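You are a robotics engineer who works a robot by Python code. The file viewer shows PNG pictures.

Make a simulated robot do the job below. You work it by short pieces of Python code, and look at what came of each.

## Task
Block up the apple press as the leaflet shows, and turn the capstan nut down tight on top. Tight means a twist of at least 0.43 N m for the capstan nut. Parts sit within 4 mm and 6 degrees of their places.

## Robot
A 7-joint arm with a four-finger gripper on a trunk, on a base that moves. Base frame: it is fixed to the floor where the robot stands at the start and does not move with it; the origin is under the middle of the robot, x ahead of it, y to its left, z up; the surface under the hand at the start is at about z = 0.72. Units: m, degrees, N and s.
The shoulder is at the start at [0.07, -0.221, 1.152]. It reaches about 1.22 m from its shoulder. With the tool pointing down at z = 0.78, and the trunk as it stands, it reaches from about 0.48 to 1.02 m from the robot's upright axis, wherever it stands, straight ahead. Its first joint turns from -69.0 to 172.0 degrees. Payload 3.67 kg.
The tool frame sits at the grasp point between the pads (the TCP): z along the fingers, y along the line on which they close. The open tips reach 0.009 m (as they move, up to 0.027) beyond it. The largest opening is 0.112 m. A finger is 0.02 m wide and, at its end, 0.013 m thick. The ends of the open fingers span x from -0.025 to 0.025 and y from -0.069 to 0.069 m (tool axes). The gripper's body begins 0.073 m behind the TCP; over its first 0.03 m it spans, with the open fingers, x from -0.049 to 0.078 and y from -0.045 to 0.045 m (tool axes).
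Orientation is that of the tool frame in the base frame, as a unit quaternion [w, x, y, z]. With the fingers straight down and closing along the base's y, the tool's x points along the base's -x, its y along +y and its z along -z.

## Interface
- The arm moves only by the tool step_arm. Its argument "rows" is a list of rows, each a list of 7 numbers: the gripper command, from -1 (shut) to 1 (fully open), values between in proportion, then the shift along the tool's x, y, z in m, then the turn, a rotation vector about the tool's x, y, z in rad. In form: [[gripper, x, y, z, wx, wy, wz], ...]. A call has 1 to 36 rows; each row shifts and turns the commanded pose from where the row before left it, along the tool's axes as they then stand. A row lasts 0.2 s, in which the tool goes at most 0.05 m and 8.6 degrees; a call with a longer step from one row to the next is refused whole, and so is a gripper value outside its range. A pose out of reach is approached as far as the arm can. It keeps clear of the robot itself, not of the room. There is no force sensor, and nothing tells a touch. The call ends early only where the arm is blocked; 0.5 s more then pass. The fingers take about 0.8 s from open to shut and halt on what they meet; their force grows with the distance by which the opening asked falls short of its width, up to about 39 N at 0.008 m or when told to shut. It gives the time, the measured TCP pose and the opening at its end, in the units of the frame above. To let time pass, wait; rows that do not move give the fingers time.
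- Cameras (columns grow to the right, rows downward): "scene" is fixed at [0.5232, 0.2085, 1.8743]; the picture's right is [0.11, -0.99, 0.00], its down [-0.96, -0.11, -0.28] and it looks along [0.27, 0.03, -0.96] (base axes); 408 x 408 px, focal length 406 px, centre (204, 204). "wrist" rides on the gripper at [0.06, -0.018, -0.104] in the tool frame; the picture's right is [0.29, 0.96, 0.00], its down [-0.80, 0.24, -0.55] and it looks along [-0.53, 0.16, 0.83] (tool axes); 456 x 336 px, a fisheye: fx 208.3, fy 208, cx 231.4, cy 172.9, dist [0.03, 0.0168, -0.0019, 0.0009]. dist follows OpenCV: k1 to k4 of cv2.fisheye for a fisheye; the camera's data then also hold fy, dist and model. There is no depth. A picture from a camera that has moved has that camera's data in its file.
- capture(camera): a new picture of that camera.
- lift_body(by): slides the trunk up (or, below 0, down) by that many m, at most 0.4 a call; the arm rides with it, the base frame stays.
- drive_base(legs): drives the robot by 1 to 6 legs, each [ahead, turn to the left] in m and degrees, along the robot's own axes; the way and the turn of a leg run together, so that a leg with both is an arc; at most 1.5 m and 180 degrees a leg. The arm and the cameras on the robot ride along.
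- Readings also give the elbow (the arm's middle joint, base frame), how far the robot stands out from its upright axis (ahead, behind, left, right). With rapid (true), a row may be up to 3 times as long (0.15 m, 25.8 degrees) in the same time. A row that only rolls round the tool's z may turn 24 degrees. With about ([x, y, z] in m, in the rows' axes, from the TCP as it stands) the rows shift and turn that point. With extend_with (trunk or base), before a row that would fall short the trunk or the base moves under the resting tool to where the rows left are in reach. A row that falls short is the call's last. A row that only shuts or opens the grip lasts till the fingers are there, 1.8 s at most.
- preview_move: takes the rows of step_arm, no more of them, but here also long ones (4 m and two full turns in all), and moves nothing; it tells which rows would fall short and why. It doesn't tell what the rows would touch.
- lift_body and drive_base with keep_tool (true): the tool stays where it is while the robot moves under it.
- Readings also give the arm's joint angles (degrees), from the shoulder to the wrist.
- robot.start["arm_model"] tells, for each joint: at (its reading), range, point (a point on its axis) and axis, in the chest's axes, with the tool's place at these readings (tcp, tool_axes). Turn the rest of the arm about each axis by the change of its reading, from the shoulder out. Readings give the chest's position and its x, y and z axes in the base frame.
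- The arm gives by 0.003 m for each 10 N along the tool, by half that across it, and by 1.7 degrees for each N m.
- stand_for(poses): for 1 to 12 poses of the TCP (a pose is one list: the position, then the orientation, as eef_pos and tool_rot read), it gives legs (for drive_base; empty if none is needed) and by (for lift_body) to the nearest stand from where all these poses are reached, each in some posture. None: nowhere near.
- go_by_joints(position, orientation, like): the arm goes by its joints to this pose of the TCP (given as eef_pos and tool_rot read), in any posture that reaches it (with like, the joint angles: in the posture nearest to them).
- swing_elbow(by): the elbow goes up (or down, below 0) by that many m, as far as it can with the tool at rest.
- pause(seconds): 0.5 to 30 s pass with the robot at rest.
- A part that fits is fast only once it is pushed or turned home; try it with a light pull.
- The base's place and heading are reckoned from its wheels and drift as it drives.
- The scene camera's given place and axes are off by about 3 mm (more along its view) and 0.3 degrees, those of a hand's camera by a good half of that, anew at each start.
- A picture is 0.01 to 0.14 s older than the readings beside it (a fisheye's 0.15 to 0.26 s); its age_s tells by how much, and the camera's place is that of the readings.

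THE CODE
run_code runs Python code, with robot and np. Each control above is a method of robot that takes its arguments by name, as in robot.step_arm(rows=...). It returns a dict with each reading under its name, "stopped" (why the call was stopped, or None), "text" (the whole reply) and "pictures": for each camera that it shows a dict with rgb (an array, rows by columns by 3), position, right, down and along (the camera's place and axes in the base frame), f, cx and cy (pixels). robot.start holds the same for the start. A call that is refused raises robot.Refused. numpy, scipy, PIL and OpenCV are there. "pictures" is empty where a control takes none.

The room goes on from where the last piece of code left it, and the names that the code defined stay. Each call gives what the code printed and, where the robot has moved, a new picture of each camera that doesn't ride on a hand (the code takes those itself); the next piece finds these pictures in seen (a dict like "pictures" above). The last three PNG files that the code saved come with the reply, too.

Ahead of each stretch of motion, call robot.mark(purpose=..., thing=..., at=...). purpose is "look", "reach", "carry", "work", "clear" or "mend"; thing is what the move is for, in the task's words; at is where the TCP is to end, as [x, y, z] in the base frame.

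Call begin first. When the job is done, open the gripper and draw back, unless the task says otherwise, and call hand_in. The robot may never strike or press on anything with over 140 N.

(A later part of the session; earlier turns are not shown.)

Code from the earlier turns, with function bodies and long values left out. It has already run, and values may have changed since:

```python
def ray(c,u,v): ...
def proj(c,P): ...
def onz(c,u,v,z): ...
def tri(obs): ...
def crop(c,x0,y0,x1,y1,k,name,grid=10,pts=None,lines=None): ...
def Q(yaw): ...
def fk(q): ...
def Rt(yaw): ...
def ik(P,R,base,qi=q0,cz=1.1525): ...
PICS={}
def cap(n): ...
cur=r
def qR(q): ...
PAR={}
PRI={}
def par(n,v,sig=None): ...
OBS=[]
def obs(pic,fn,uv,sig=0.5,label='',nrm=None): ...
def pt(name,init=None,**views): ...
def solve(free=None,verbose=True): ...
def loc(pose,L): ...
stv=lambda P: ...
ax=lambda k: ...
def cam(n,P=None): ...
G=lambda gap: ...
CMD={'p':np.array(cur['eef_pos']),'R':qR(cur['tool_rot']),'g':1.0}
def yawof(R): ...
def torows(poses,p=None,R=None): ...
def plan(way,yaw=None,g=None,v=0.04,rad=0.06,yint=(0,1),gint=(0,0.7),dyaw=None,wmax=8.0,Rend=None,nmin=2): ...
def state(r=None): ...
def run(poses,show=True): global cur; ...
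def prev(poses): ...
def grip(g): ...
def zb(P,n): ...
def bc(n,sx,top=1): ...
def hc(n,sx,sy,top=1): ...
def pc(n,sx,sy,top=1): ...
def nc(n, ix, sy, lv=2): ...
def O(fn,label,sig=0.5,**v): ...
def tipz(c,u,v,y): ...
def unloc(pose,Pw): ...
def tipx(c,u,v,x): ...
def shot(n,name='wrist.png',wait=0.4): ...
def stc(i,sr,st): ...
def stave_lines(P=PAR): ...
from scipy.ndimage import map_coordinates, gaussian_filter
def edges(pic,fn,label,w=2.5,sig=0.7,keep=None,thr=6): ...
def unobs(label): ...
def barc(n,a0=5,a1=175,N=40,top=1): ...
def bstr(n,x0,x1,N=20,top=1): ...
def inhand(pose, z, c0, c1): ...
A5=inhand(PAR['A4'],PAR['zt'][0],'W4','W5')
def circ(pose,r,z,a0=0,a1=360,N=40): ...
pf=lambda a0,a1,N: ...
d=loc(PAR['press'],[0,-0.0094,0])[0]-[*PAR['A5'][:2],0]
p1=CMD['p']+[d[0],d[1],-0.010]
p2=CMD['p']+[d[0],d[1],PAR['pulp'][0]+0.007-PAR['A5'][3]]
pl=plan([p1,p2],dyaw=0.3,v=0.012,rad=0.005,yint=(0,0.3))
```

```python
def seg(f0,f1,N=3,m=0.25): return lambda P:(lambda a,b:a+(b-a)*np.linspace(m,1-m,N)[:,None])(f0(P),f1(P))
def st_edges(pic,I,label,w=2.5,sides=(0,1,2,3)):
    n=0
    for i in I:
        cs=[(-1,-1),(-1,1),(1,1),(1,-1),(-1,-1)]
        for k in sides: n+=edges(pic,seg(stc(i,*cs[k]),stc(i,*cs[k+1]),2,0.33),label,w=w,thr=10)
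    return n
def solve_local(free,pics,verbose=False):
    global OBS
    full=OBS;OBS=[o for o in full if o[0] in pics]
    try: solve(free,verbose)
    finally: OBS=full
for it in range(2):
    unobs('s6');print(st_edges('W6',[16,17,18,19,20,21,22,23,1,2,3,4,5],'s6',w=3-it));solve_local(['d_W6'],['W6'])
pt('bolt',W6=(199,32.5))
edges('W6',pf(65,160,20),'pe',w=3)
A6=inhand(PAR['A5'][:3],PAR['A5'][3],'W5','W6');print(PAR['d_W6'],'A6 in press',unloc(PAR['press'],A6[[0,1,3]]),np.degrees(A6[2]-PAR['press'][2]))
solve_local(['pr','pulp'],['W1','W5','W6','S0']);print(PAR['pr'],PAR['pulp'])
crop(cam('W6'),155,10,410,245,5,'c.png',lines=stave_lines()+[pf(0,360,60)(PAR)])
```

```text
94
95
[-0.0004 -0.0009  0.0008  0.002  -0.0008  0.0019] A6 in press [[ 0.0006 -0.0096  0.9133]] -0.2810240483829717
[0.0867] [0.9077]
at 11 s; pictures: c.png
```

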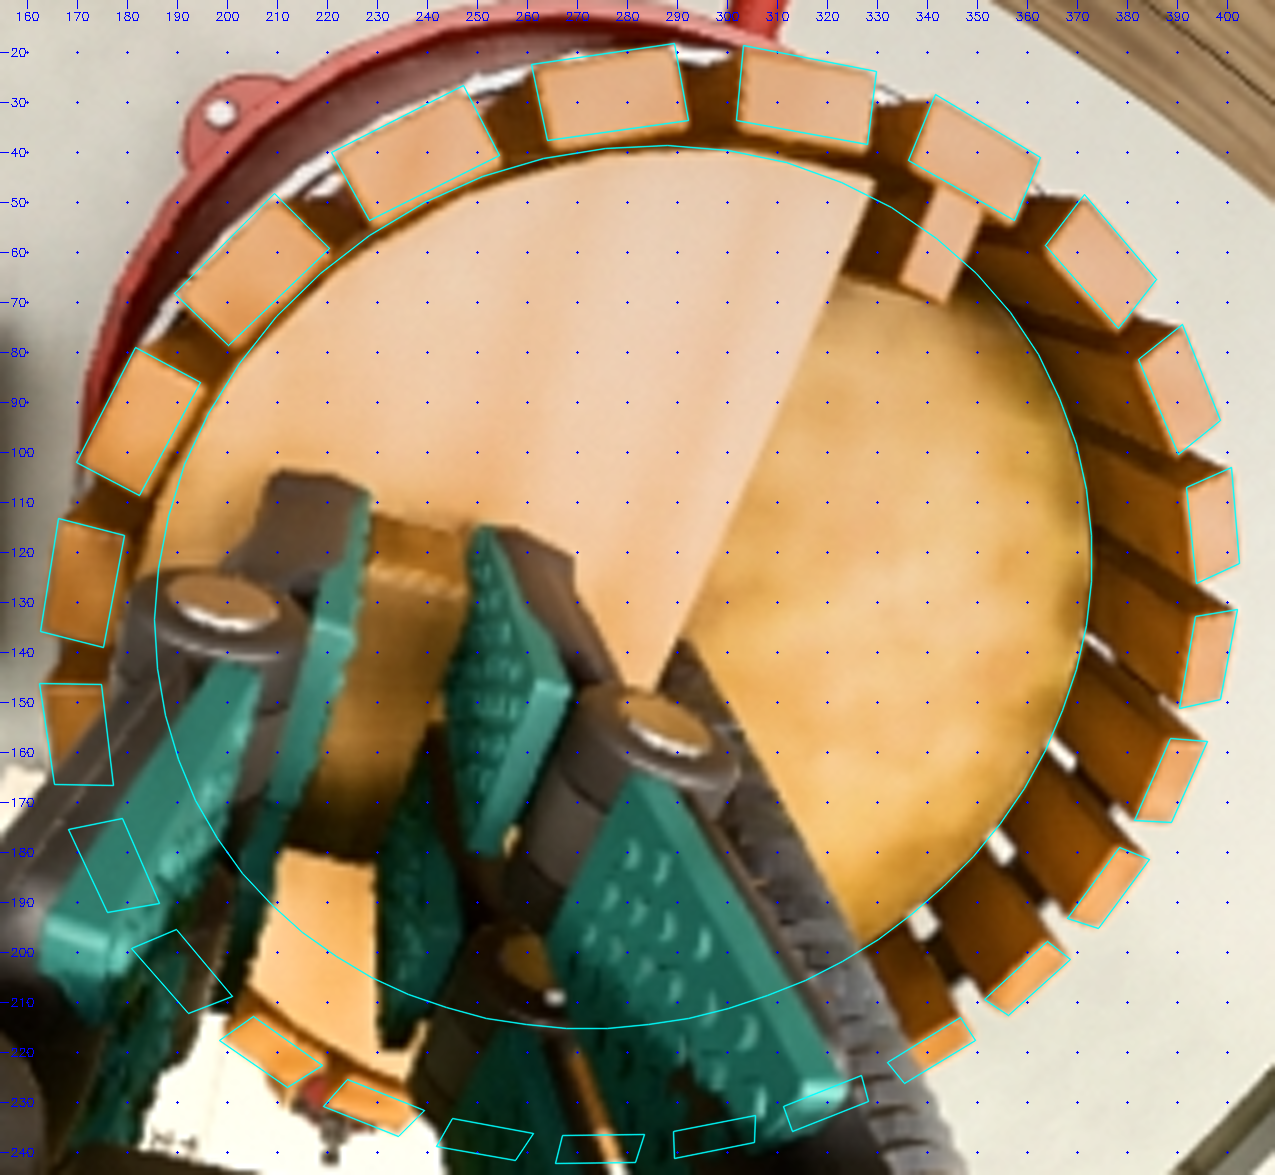

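```python
# leaflet top corners
c=cam('S0');bl=onz(c,73,175.5,0.72);br=onz(c,211,161.5,0.72);e=(bl-br)/np.linalg.norm(bl-br);d=ray(c,40,83.5);tl=c['position']+d*((bl-c['position'])@e)/(d@e);print('leaflet',br,bl,tl,tl+br-bl)
run(plan([CMD['p']+[-0.0003,0.0002,-0.0068]],v=0.004,dyaw=0.2))
zA=cur['eef_pos'][2]
robot.mark(purpose='clear',thing='half board',at=[float(CMD['p'][0]),float(CMD['p'][1]),1.0])
grip(G(0.026))
W7=shot('W7','a.png')
hB=loc(PAR['B'],[0,-PAR['handle'][2],0.825])[0]
robot.mark(purpose='reach',thing='second half board',at=[float(hB[0]),float(hB[1]),0.77])
p=CMD['p']
pl=plan([p+[0,0,0.06],[0.87,0.14,1.01],[hB[0]-0.02,hB[1]+0.01,0.90],hB],yaw=np.degrees(PAR['B'][2]),g=G(0.036),rad=0.06,yint=(0.2,0.9),gint=(0.2,0.7))
prev(pl);run(pl)
W8=shot('W8')
```

```text
leaflet [0.9903 0.2236 0.72  ] [0.9032 0.6343 0.72  ] [1.0525 0.666  0.9786] [1.1396 0.2553 0.9786]
t 11.7 pos [0.7924, 0.2878, 0.9586] err mm [ 0.2 -0.5 -0.2] yaw 12.40 roterr [-0.33 -0.15  0.07] gap 0.0143 q [144.3, -11.5, 20.4, 106.4, -5.4, -36.7, 34.7] stopped None
t 12.3 pos [0.7926, 0.2877, 0.9586] err mm [ 0.4 -0.6 -0.2] yaw 12.40 roterr [-0.33 -0.15  0.07] gap 0.0259 q [144.3, -11.6, 20.3, 106.3, -5.4, -36.7, 34.6] stopped None
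W7 cam vs last reading [-0.1  0.4 -0.4]
15 rows; every row is in reach
t 15.9 pos [1.0844, 0.0098, 0.8263] err mm [ 1.  -0.6  1.3] yaw -5.62 roterr [-0.13 -0.22 -0.03] gap 0.0354 q [122.3, 10.7, 1.3, 82.7, -10.9, -39.6, 25.2] stopped None
W8 cam vs last reading [-0.6  0.5  0.7]
at 16 s; pictures: scene, a.png, wrist.png
```

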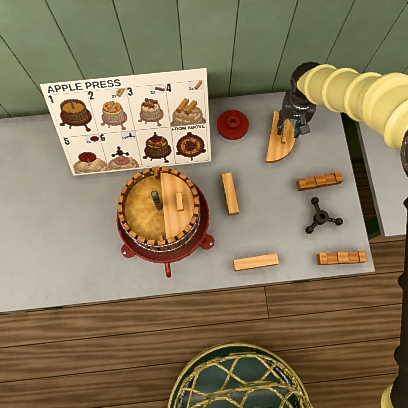

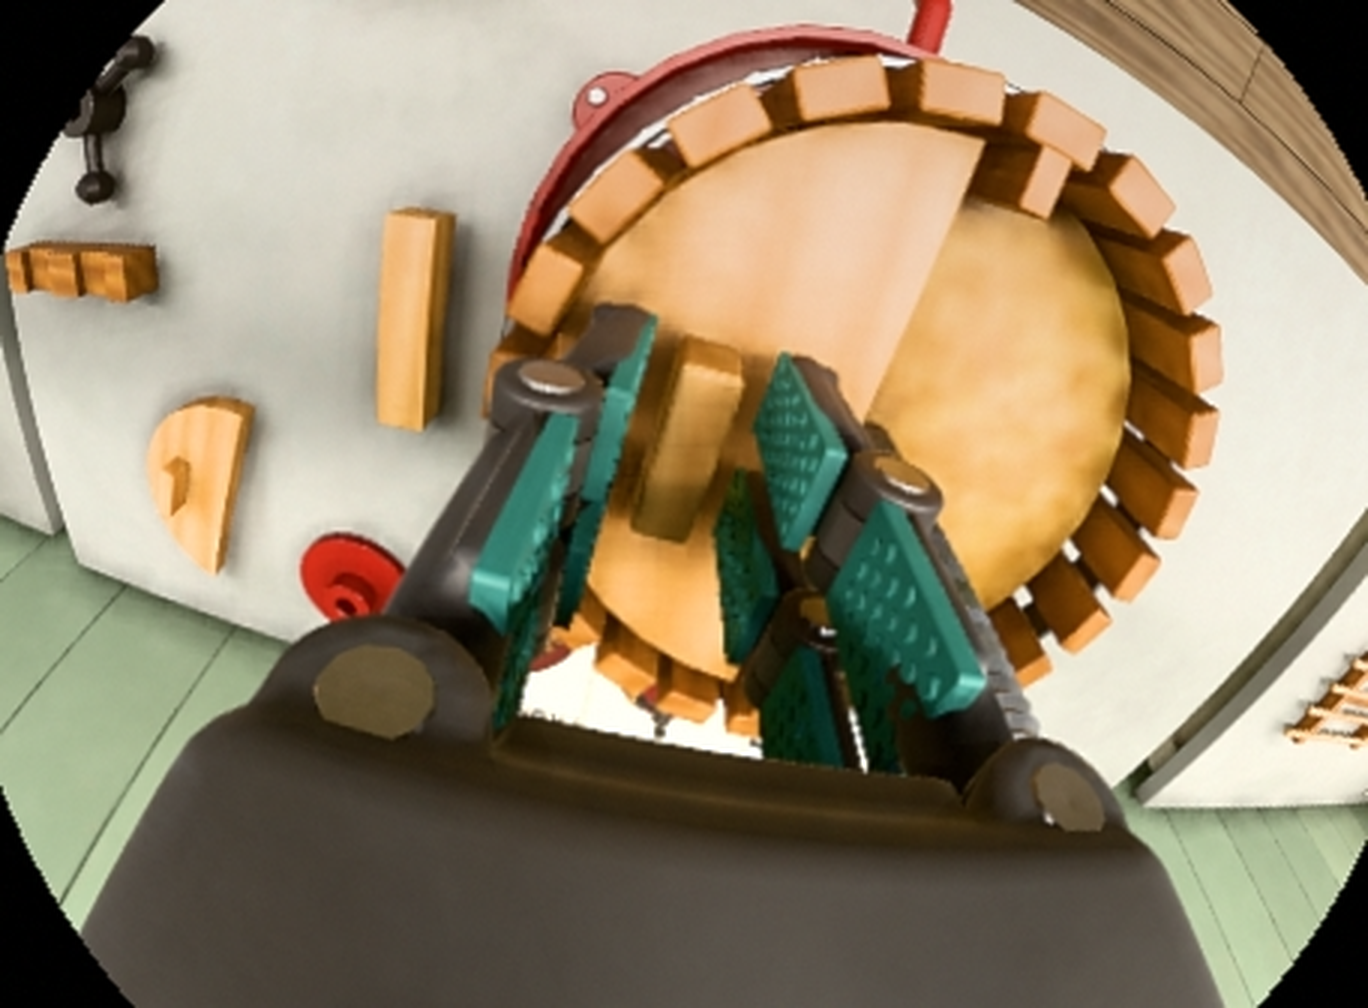

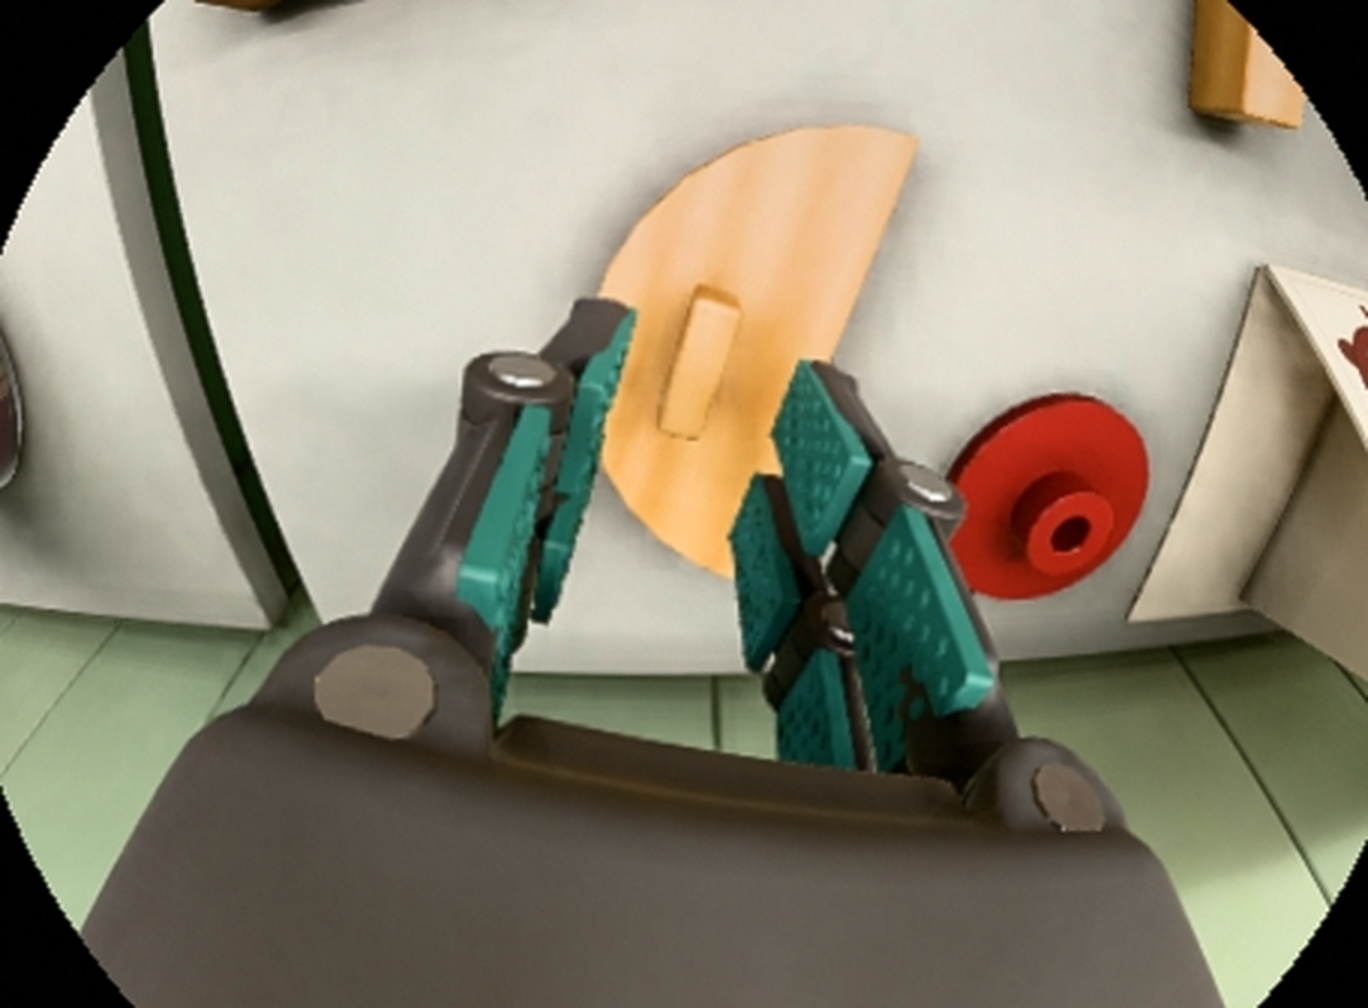

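```python
PICS['S8']=seen['scene']
for it in range(2):
    unobs('s7');st_edges('W7',[16,17,18,19,20,21,22,23,1,2,3,4,5],'s7',w=3-it);solve_local(['d_W7'],['W7'])
def hbox(n): return [np.vstack([hc(n,a,b)(PAR) for a,b in[(-1,-1),(-1,1),(1,1),(1,-1),(-1,-1)]])]
def h_edges(pic,n,label,w=2.5,sides=(0,1,2,3)):
    cs=[(-1,-1),(-1,1),(1,1),(1,-1),(-1,-1)]
    return [edges(pic,seg(hc(n,*cs[k]),hc(n,*cs[k+1]),2 if k%2==0 else 6),label,w=w,thr=3) for k in sides]
q=loc(PAR['press'],[0,-0.0095,0])[0];par('Af',[q[0],q[1],PAR['press'][2],0.906])
for it in range(2):
    unobs('e7');edges('W7',barc('Af',3,65,20),'e7',w=3-it);edges('W7',bstr('Af',-.06,-.005),'e7',w=3-it);edges('W7',barc('Af',135,170,8),'e7',w=3-it);solve_local(['Af'],['W7'])
print('A in press',unloc(PAR['press'],PAR['Af'][[0,1,3]]),np.degrees(PAR['Af'][2]-PAR['press'][2]))
O(bc('B',-1),'B-',W8=(305.7,45.7));solve_local(['B'],['W8','S0','W0'])
for it in range(2):
    unobs('e8');print(edges('W8',barc('B',3,72,20),'e8',w=4-it),edges('W8',bstr('B',-.08,-.005),'e8',w=4-it),edges('W8',barc('B',125,170,10),'e8',w=4-it));solve_local(['B'],['W8'])
print(PAR['B'])
crop(cam('W8'),190,30,400,210,6,'a.png',lines=hbox('B')+[barc('B',0,180)(PAR),bstr('B',-.085,.085)(PAR)])
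crop(cam('W7'),155,10,410,245,5,'b.png',lines=stave_lines()+hbox('Af')+[barc('Af',0,180)(PAR),bstr('Af',-.085,.085)(PAR)])
```

```text
A in press [[ 0.0009 -0.0098  0.9062]] 0.5836923297658887
20 19 10
20 19 10
[ 1.0887  0.0532 -0.1087]
at 16 s; pictures: a.png, b.png
```

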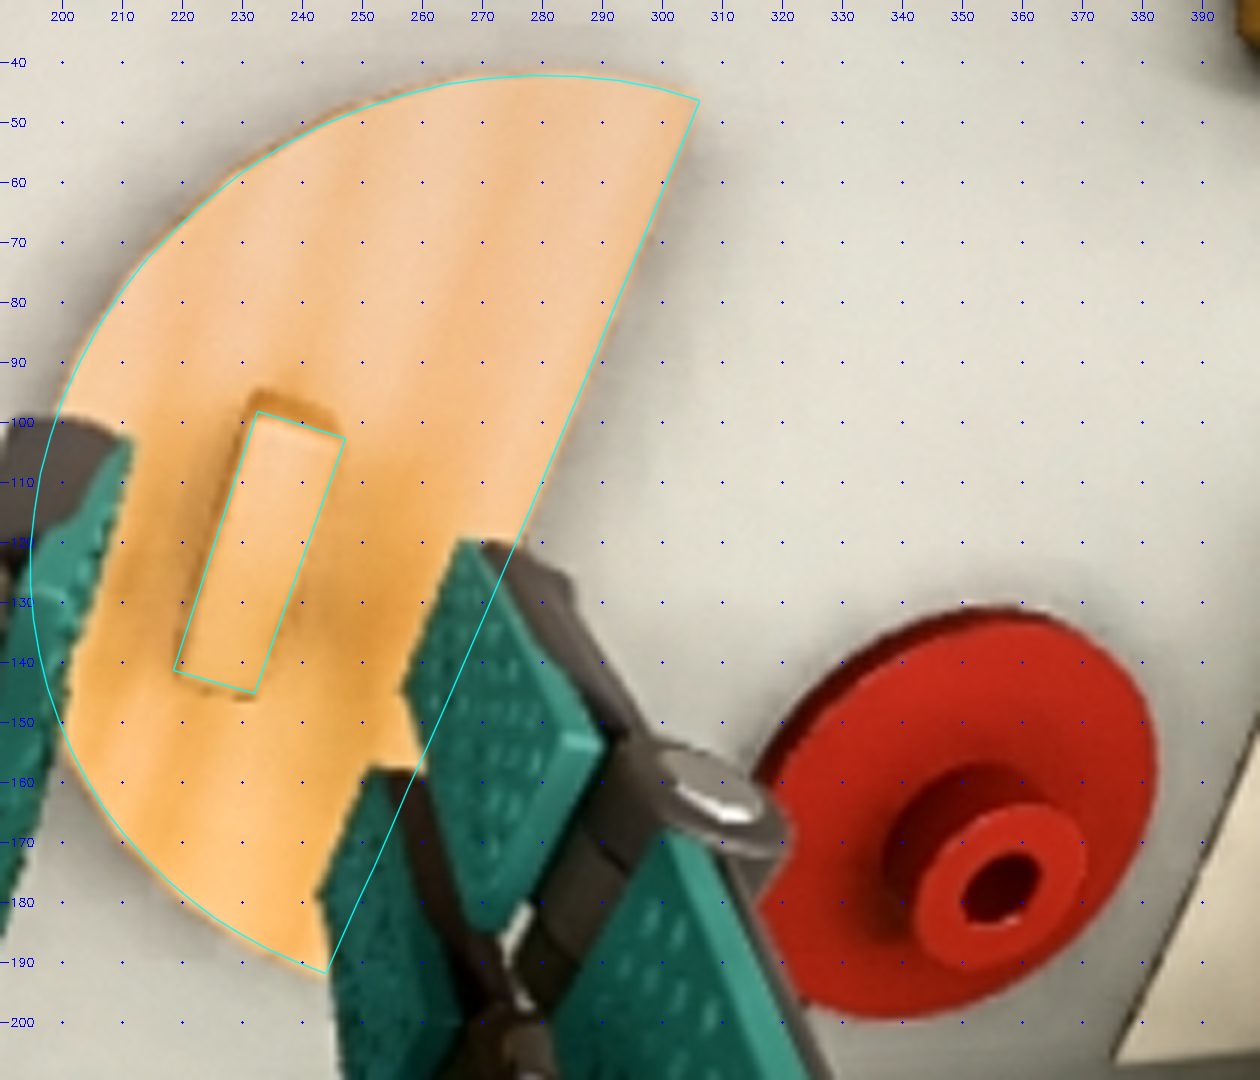

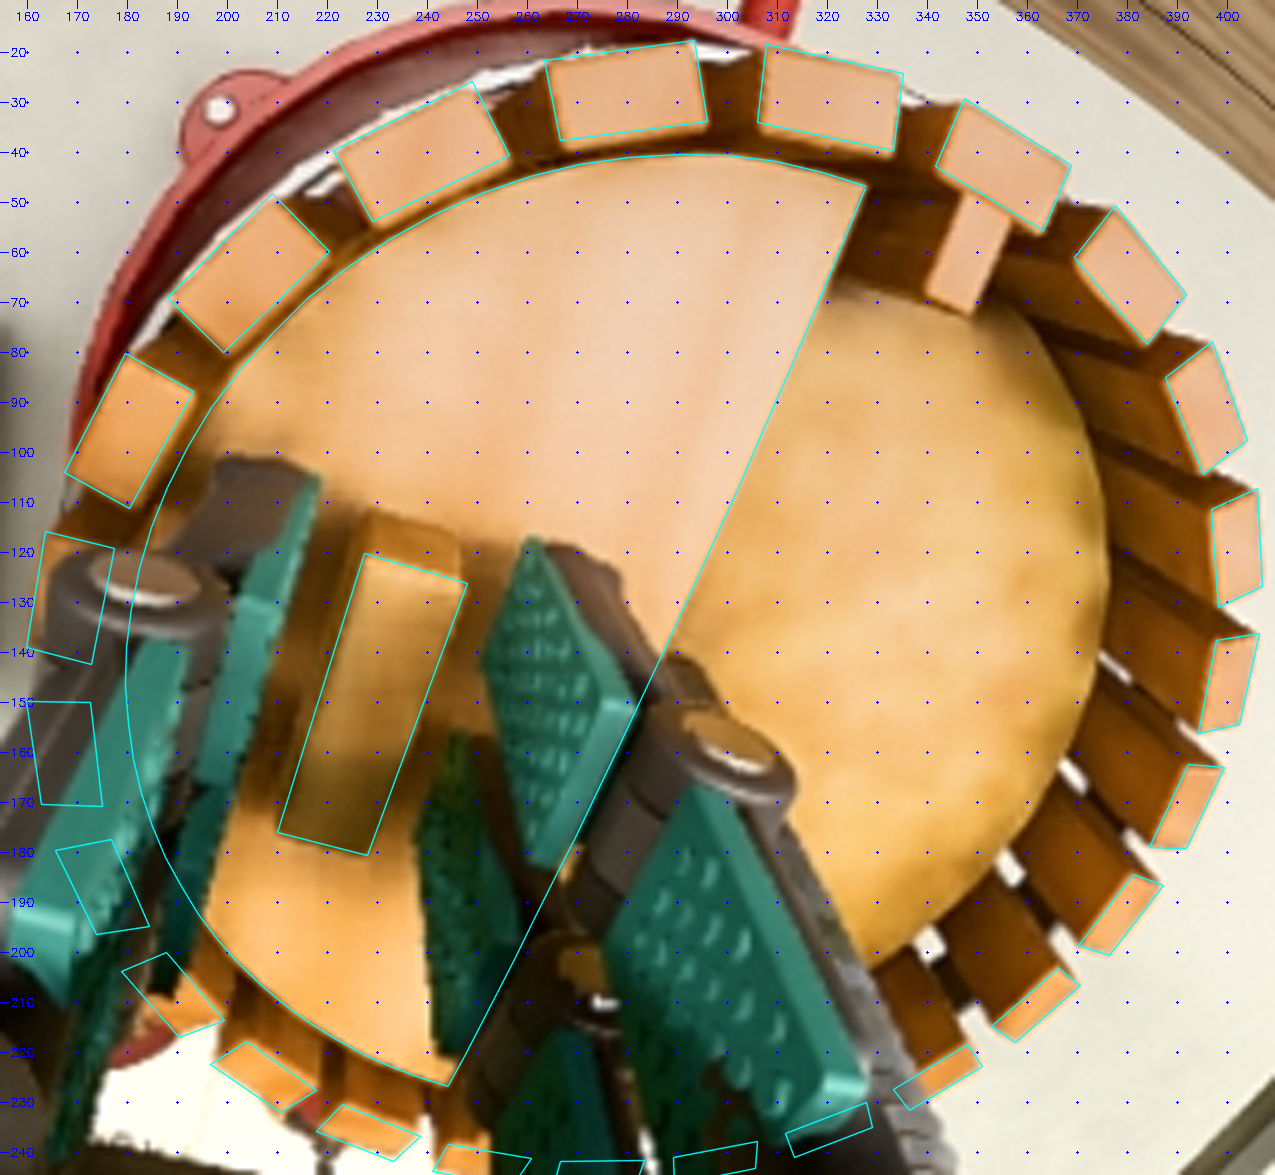

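```python
hB=loc(PAR['B'],[0,-PAR['handle'][2],0.770])[0]
run(plan([hB+[0,0,0.03],hB],yaw=np.degrees(PAR['B'][2]),v=0.025,g=G(0.032)))
grip(-1)
W9=shot('W9','a.png')
assert 0.008<cur['finger_gap']<0.018
tB=loc(PAR['press'],[0,0.057,1.005])[0];over=loc(PAR['press'],[0,0.057,1.11])[0]
robot.mark(purpose='carry',thing='second half board',at=[float(tB[0]),float(tB[1]),0.958])
dy=(np.degrees(PAR['press'][2])+180-yawof(CMD['R']));print(dy)
pl=plan([hB+[-0.005,0,0.13],[0.93,0.15,1.10],over,tB],dyaw=dy,rad=0.06,yint=(0.04,0.80),wmax=8.4)
def board_pts(P,R):
    y=yawof(R);e=loc([P[0],P[1],np.radians(y)],[0,0.0417,0])[0];xs=np.linspace(-.085,.085,35)
    return loc([e[0],e[1],np.radians(y)],np.array([[x,-yy,P[2]-0.05] for x in xs for yy in np.linspace(0,max(np.sqrt(.0858**2-x*x)-.009,0),16)]))
for P,R,g in pl:
    b=board_pts(P,R);print(P,round(yawof(R)),'to spindle',round(np.hypot(*(b[:,:2]-PAR['press'][:2]).T).min(),3),'bottom',round(P[2]-.05,3))
prev(pl)
```

```text
t 17.1 pos [1.0838, 0.0127, 0.7721] err mm [-0.3  1.   2.1] yaw -6.19 roterr [-0.12 -0.11  0.04] gap 0.0326 q [117.6, 10.4, 1.5, 80.8, -10.4, -36.8, 25.5] stopped None
t 18.0 pos [1.0841, 0.0125, 0.7717] err mm [-0.   0.8  1.7] yaw -6.19 roterr [-0.12 -0.11  0.04] gap 0.014 q [117.6, 10.4, 1.4, 80.8, -10.4, -36.8, 25.5] stopped None
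W9 cam vs last reading [-1.  -0.3 -0.5]
198.04820497418424
[1.0838 0.0117 0.7799] -6 to spindle 0.353 bottom 0.73
[1.083  0.0117 0.7998] -6 to spindle 0.352 bottom 0.75
[1.082  0.0117 0.8247] 2 to spindle 0.357 bottom 0.775
[1.0809 0.0119 0.8495] 10 to spindle 0.364 bottom 0.799
[1.0775 0.0143 0.874 ] 18 to spindle 0.37 bottom 0.824
[1.0712 0.0196 0.8974] 27 to spindle 0.373 bottom 0.847
[1.0621 0.0277 0.919 ] 35 to spindle 0.372 bottom 0.869
[1.0505 0.0383 0.9382] 43 to spindle 0.36 bottom 0.888
[1.0375 0.0503 0.9558] 52 to spindle 0.337 bottom 0.906
[1.0245 0.0624 0.9732] 60 to spindle 0.307 bottom 0.923
[1.0115 0.0744 0.9907] 69 to spindle 0.279 bottom 0.941
[0.9985 0.0865 1.0081] 77 to spindle 0.252 bottom 0.958
[0.9855 0.0985 1.0255] 85 to spindle 0.226 bottom 0.976
[0.9725 0.1106 1.043 ] 94 to spindle 0.204 bottom 0.993
[0.9595 0.1227 1.0603] 102 to spindle 0.184 bottom 1.01
[0.946  0.1364 1.076 ] 110 to spindle 0.166 bottom 1.026
[0.9318 0.1525 1.0884] 119 to spindle 0.149 bottom 1.038
[0.9174 0.1709 1.0968] 127 to spindle 0.132 bottom 1.047
[0.9031 0.1907 1.1013] 135 to spindle 0.115 bottom 1.051
[0.8893 0.2114 1.1025] 144 to spindle 0.097 bottom 1.053
[0.8756 0.2321 1.1034] 152 to spindle 0.079 bottom 1.053
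[0.8619 0.2528 1.1042] 160 to spindle 0.06 bottom 1.054
[0.8482 0.2735 1.1051] 169 to spindle 0.041 bottom 1.055
[0.8344 0.2942 1.106 ] 177 to spindle 0.02 bottom 1.056
[0.8207 0.315  1.1068] -175 to spindle 0.003 bottom 1.057
[0.807  0.3357 1.1077] -168 to spindle 0.001 bottom 1.058
[0.7933 0.3564 1.107 ] -168 to spindle 0.001 bottom 1.057
[0.7806 0.3756 1.0983] -168 to spindle 0.003 bottom 1.048
[0.7723 0.3881 1.079 ] -168 to spindle 0.011 bottom 1.029
[0.7697 0.392  1.0547] -168 to spindle 0.015 bottom 1.005
[0.7696 0.3921 1.0299] -168 to spindle 0.015 bottom 0.98
[0.7696 0.3921 1.0133] -168 to spindle 0.015 bottom 0.963
[0.7696 0.3921 1.005 ] -168 to spindle 0.015 bottom 0.955
33 rows; every row is in reach
at 18 s; pictures: scene, a.png
```

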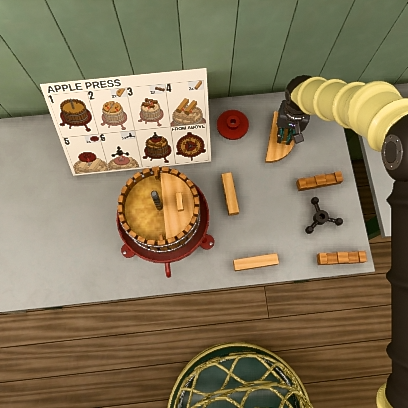

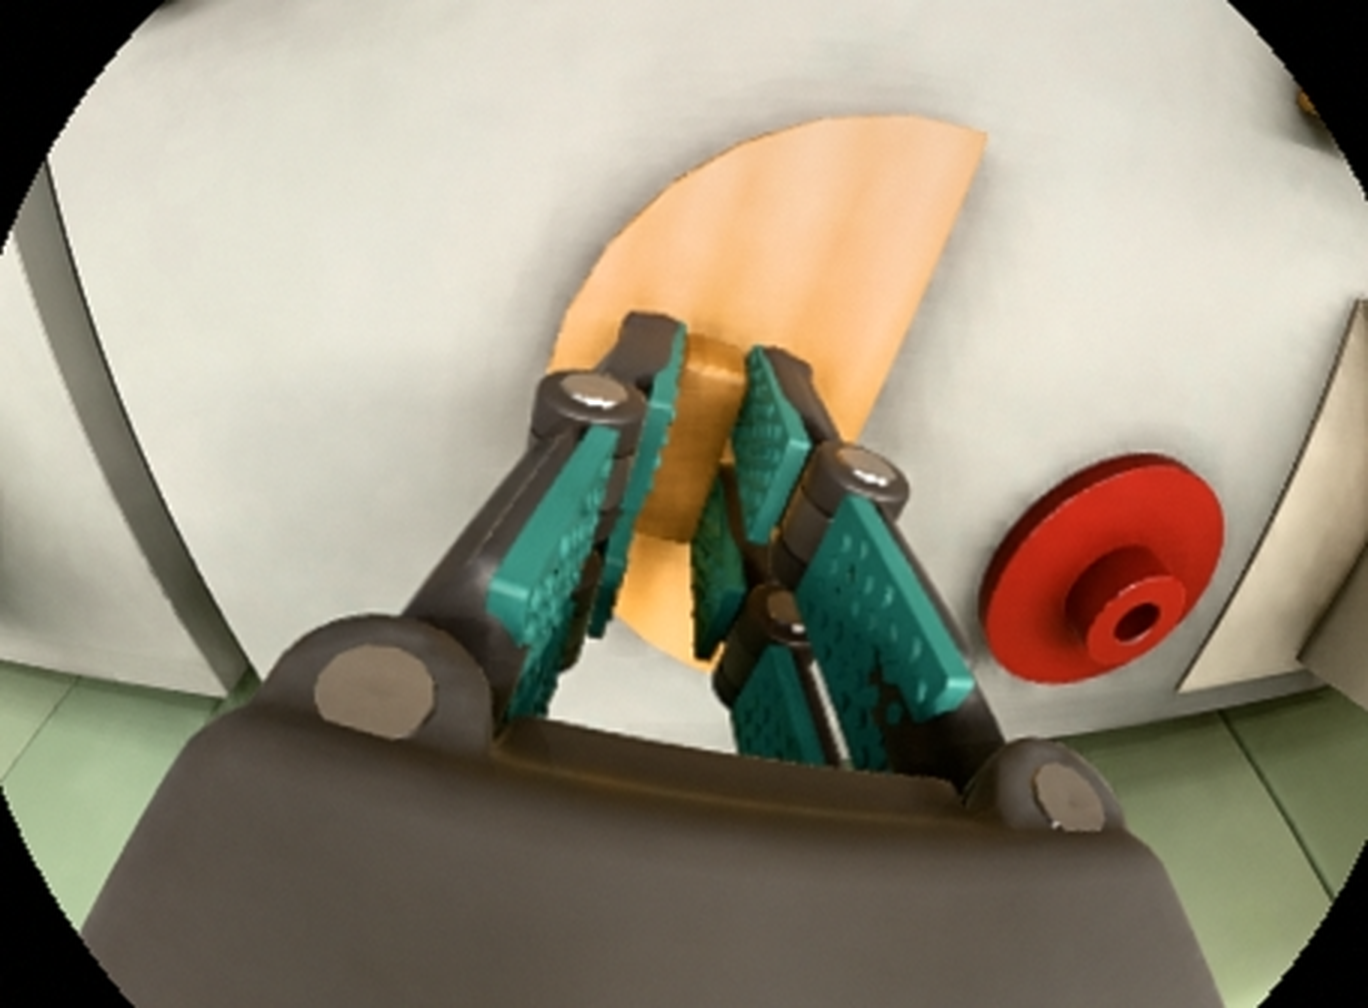

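```python
over=loc(PAR['press'],[0,0.068,1.115])[0]
pl=plan([hB+[-0.005,0,0.13],[0.93,0.15,1.10],over,tB],dyaw=dy,rad=0.055,yint=(0.04,0.80),wmax=8.4)
for P,R,g in pl[-9:]:
    b=board_pts(P,R);print(P,round(yawof(R)),'to spindle',round(np.hypot(*(b[:,:2]-PAR['press'][:2]).T).min(),3),'bottom',round(P[2]-.05,3))
run(pl)
W10=shot('W10')
crop(cam('W10'),165,10,400,225,5,'c.png',lines=stave_lines(),pts=ax('sptop')(PAR))
```

```text
[0.8167 0.3261 1.1104] -175 to spindle 0.001 bottom 1.06
[0.803  0.3474 1.1117] -168 to spindle 0.002 bottom 1.062
[0.7893 0.3687 1.1118] -168 to spindle 0.002 bottom 1.062
[0.7763 0.3881 1.1028] -168 to spindle 0.01 bottom 1.053
[0.7694 0.3974 1.0808] -168 to spindle 0.021 bottom 1.031
[0.7685 0.3971 1.0555] -168 to spindle 0.02 bottom 1.006
[0.769  0.3946 1.0303] -168 to spindle 0.018 bottom 0.98
[0.7694 0.393  1.0134] -168 to spindle 0.016 bottom 0.963
[0.7696 0.3921 1.005 ] -168 to spindle 0.015 bottom 0.955
t 25.1 pos [0.7692, 0.392, 1.006] err mm [-0.4 -0.1  1. ] yaw -168.41 roterr [-0.19 -0.37 -0.23] gap 0.014 q [127.3, 5.4, 52.6, 96.8, -51.0, -59.7, -104.3] stopped None
W10 cam vs last reading [-1.4 -0.5  0.5]
at 25 s; pictures: scene, wrist.png, c.png
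```

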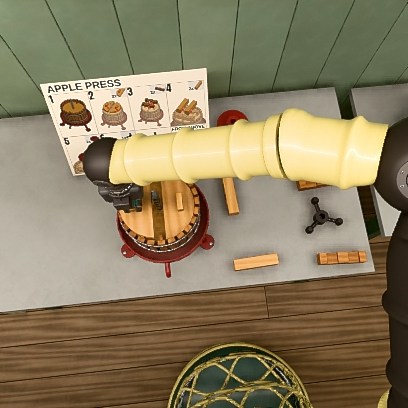

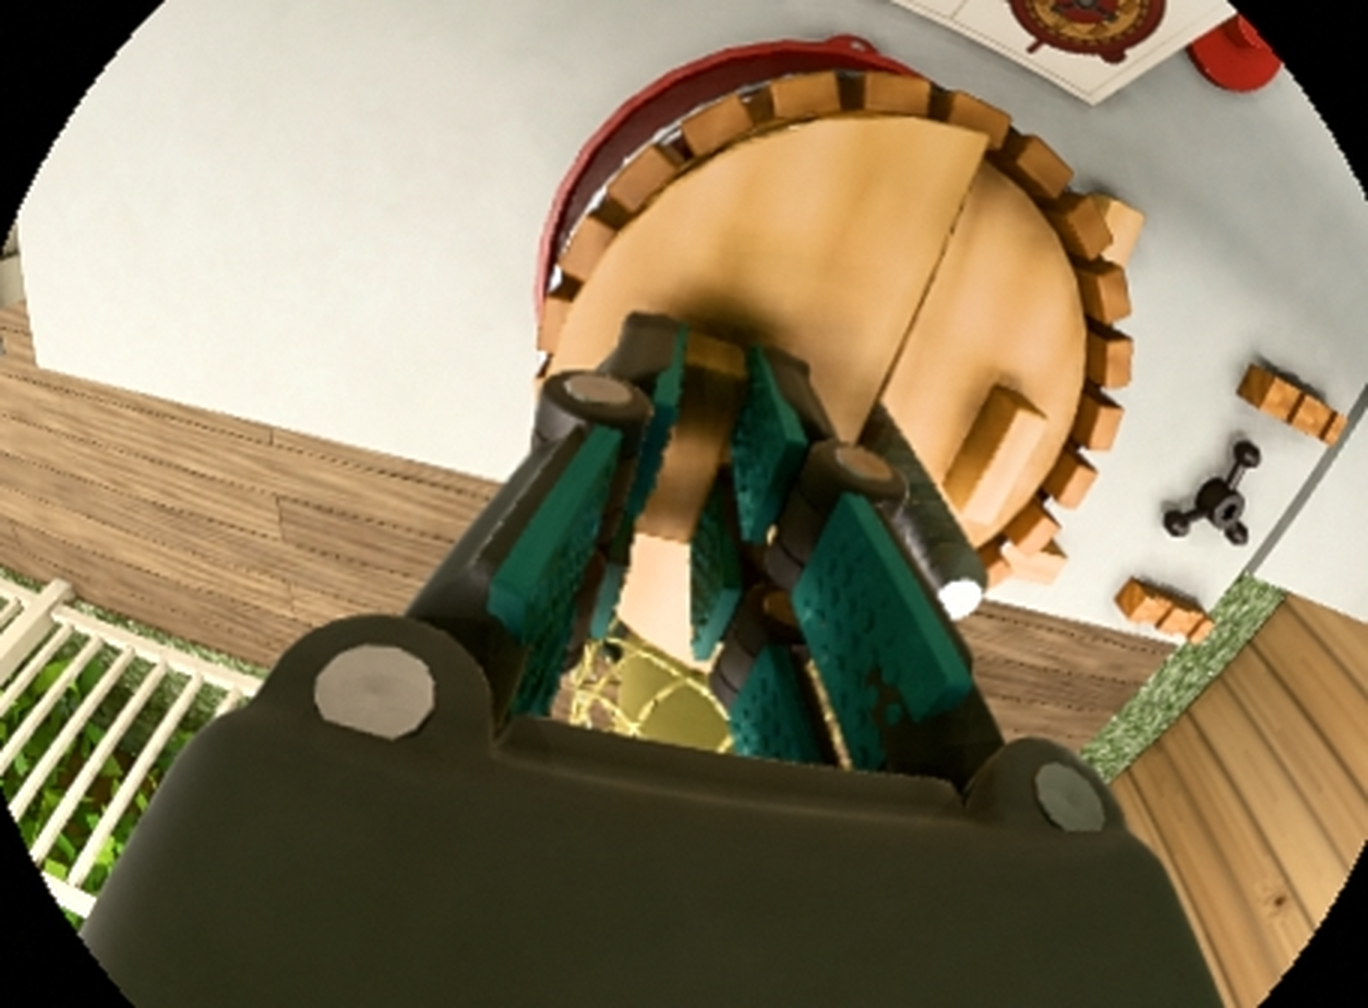

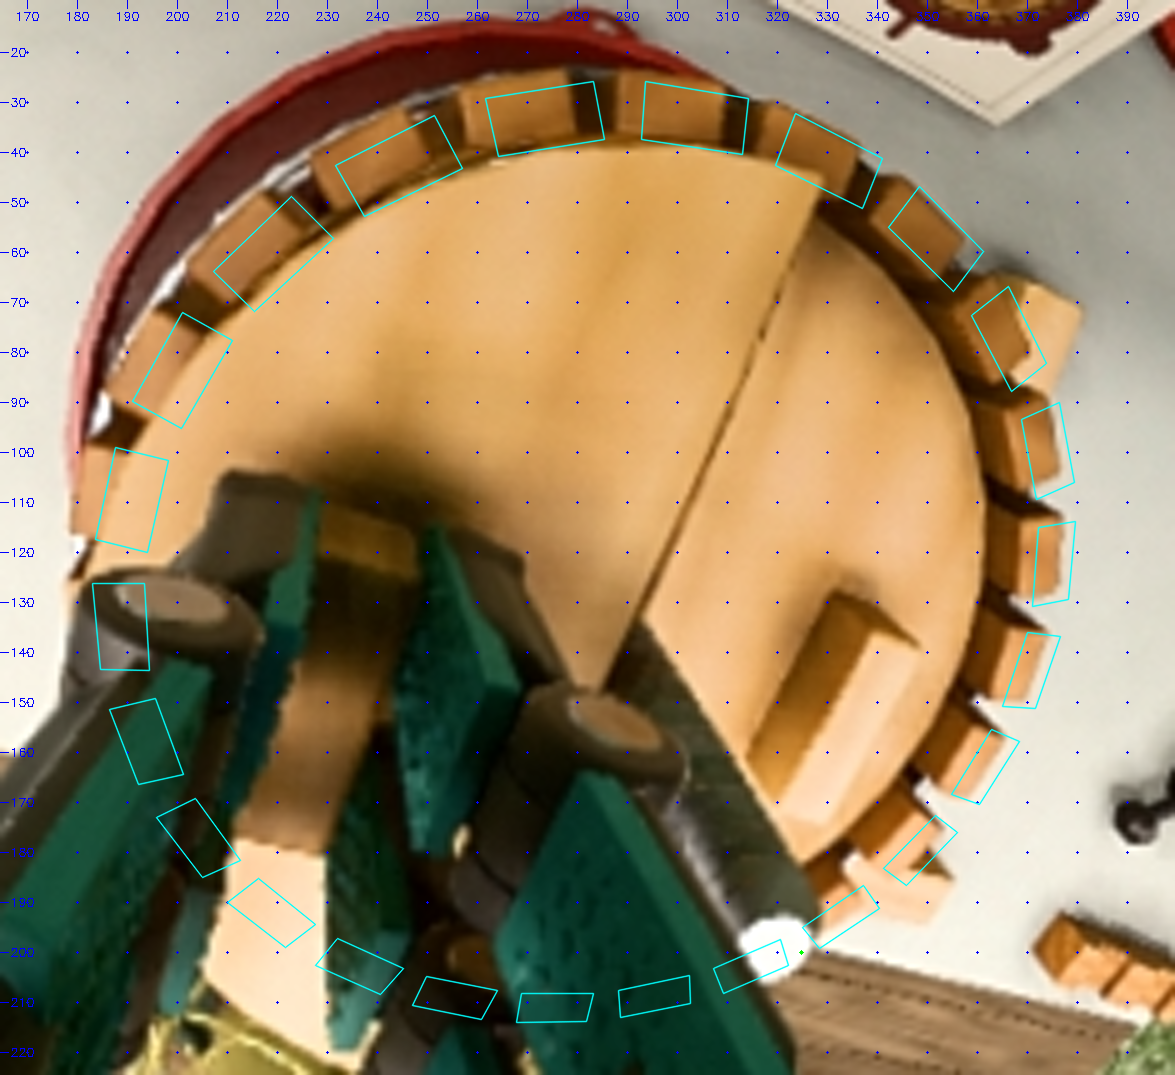

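```python
PRI['d_W10']=(np.zeros(6),np.array([.002]*3+[.003]*3))
O(ax('sptop'),'top',0.6,W10=(319.7,199.3))
for i,sr,st,uv in [(13,1,1,(288.3,23.5)),(13,1,-1,(309.7,26.5)),(14,1,1,(256.3,27.3)),(14,1,-1,(278.3,23.3)),(15,1,1,(226.3,40.3)),(15,1,-1,(246,30.3)),(16,1,1,(202,62)),(16,1,-1,(218,47)),(7,1,-1,(368.5,150.5)),(7,1,1,(374,136)),(8,1,1,(376.5,113))]:
    O(stc(i,sr,st),'init10',1.0,W10=uv)
solve_local(['d_W10'],['W10'],True);unobs('init10')
for it in range(2):
    unobs('s10');print(st_edges('W10',[6,7,8,9,11,12,13,14,15,16,17],'s10',w=2.5-it));solve_local(['d_W10'],['W10'],True)
par('B9',PAR['B'])
for it in range(2):
    unobs('e9');edges('W9',barc('B9',3,75,20),'e9');edges('W9',bstr('B9',-.08,-.005),'e9');h_edges('W9','B9','e9',sides=(2,));solve_local(['B9'],['W9'])
print(PAR['B9'])
B10=inhand(PAR['B9'],PAR['zt'][0],'W9','W10');par('B10',B10);print('B10 in press',unloc(PAR['press'],B10[[0,1,3]]),np.degrees(B10[2]-PAR['press'][2]))
crop(cam('W10'),165,10,400,225,5,'c.png',lines=stave_lines()+hbox('Af')+[barc('B10',0,180)(PAR),bstr('B10',-.085,.085)(PAR),barc('Af',0,180)(PAR)],pts=ax('sptop')(PAR))
```

```text
d_W10 [ 0.0007 -0.0043 -0.0007 -0.0013 -0.0007  0.0011] +- [0.0003 0.0004 0.0005 0.0028 0.0027 0.0024]
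[]
78
d_W10 [ 0.0008 -0.0049 -0.0017 -0.0045 -0.0003 -0.    ] +- [0.0002 0.0003 0.0004 0.0028 0.0025 0.0016]
[('W10', 's10', 1.38), ('W10', 's10', 1.18), ('W10', 's10', 1.3), ('W10', 's10', 0.76), ('W10', 's10', 0.83), ('W10', 's10', 1.05), ('W10', 's10', 0.76), ('W10', 's10', 0.92), ('W10', 's10', 2.07), ('W10', 's10', 1.19), ('W10', 's10', 0.75), ('W10', 's10', 3.29), ('W10', 's10', 1.19), ('W10', 's10', 0.83), ('W10', 's10', 1.08), ('W10', 's10', 1.22)]
82
d_W10 [ 0.0009 -0.0048 -0.0017 -0.0039 -0.0003  0.0003] +- [0.0002 0.0003 0.0004 0.0027 0.0026 0.0015]
[('W10', 's10', 1.27), ('W10', 's10', 1.09), ('W10', 's10', 0.88), ('W10', 's10', 1.04), ('W10', 's10', 1.08), ('W10', 's10', 0.77), ('W10', 's10', 1.3), ('W10', 's10', 0.79), ('W10', 's10', 1.34), ('W10', 's10', 0.75), ('W10', 's10', 0.98), ('W10', 's10', 1.29)]
[ 1.0878  0.0523 -0.1039]
B10 in press [[-0.0021  0.0112  0.9542]] -180.09097347915582
at 25 s; pictures: c.png
```

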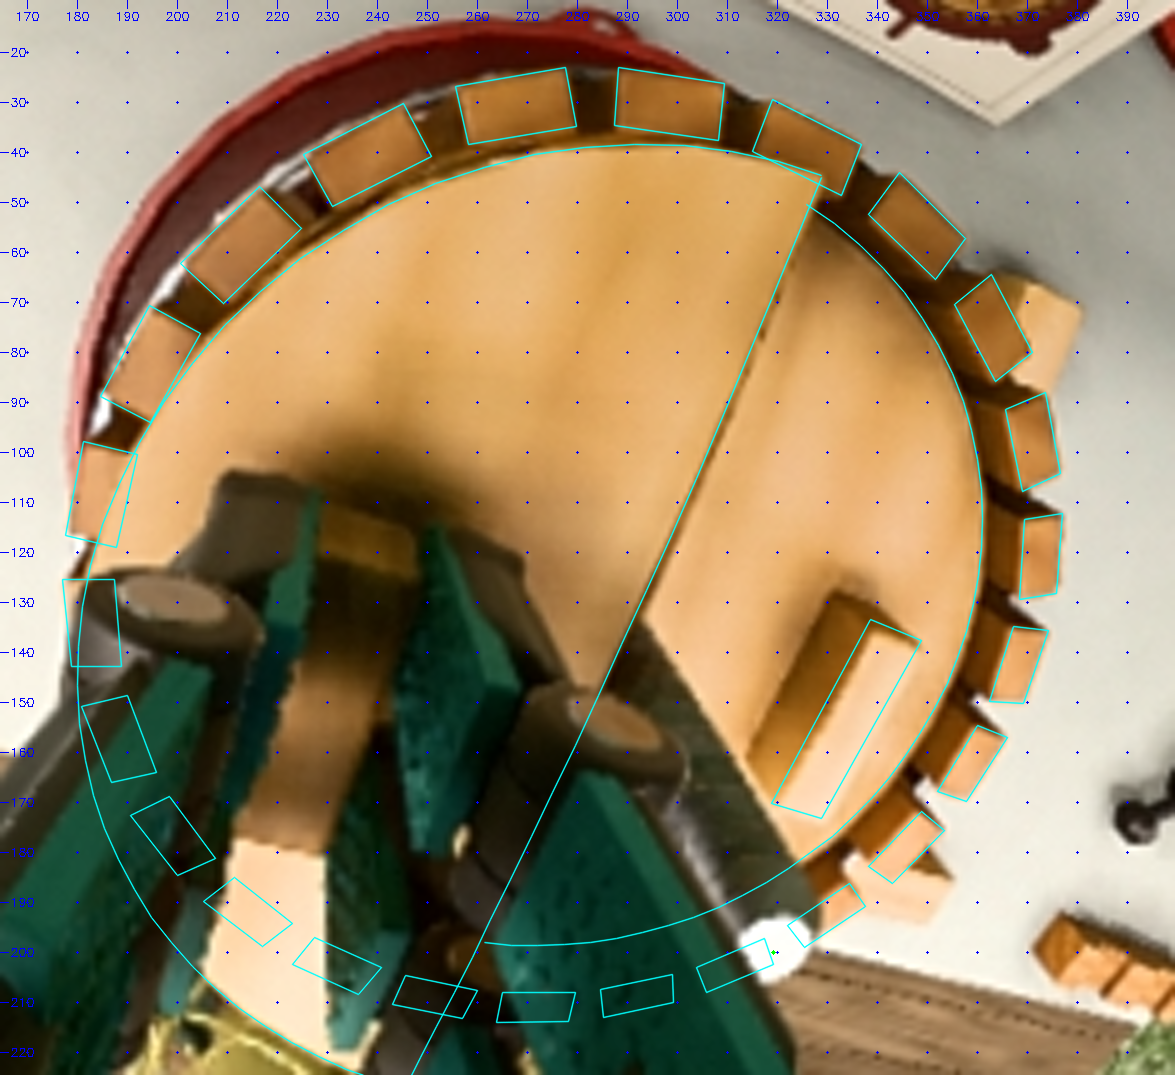

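```python
d=loc(PAR['press'],[0,0.0097,0])[0]-[*B10[:2],0];print(d)
p1=CMD['p']+[d[0],d[1],-0.008];p2=CMD['p']+[d[0],d[1],0.912-B10[3]]
run(plan([p1,p2],v=0.012,rad=0.004,yint=(0,0.3)))
W11=shot('W11')
PRI['d_W11']=(PAR['d_W10'].copy(),np.array([.0015]*3+[.003]*3));PAR['d_W11']=PAR['d_W10'].copy()
for it in range(2):
    unobs('s11');print(st_edges('W11',[5,6,7,8,9,11,13,14,15,16,17],'s11',w=3-it));solve_local(['d_W11'],['W11'])
B11=inhand(PAR['B9'],PAR['zt'][0],'W9','W11');par('B11',B11);print(PAR['d_W11'],'B11 in press',unloc(PAR['press'],B11[[0,1,3]]),np.degrees(B11[2]-PAR['press'][2]))
crop(cam('W11'),155,5,410,245,5,'c.png',lines=stave_lines()+hbox('Af')+[barc('B11',0,180)(PAR),bstr('B11',-.085,.085)(PAR),barc('Af',0,180)(PAR)],pts=ax('sptop')(PAR))
```

```text
[ 0.0023 -0.0011  0.    ]
t 26.6 pos [0.772, 0.3905, 0.9801] err mm [ 0.1 -0.6 17.3] yaw -168.41 roterr [ 0.65 -0.74 -0.23] gap 0.014 q [125.5, 5.2, 51.7, 97.1, -53.1, -57.4, -103.5] stopped None
W11 cam vs last reading [ 0.2 -0.  -1.3]
66
79
[-0.0005 -0.0045  0.003  -0.005   0.0001  0.0029] B11 in press [[0.0011 0.0102 0.9309]] -179.93282618223876
at 27 s; pictures: scene, wrist.png, c.png
```

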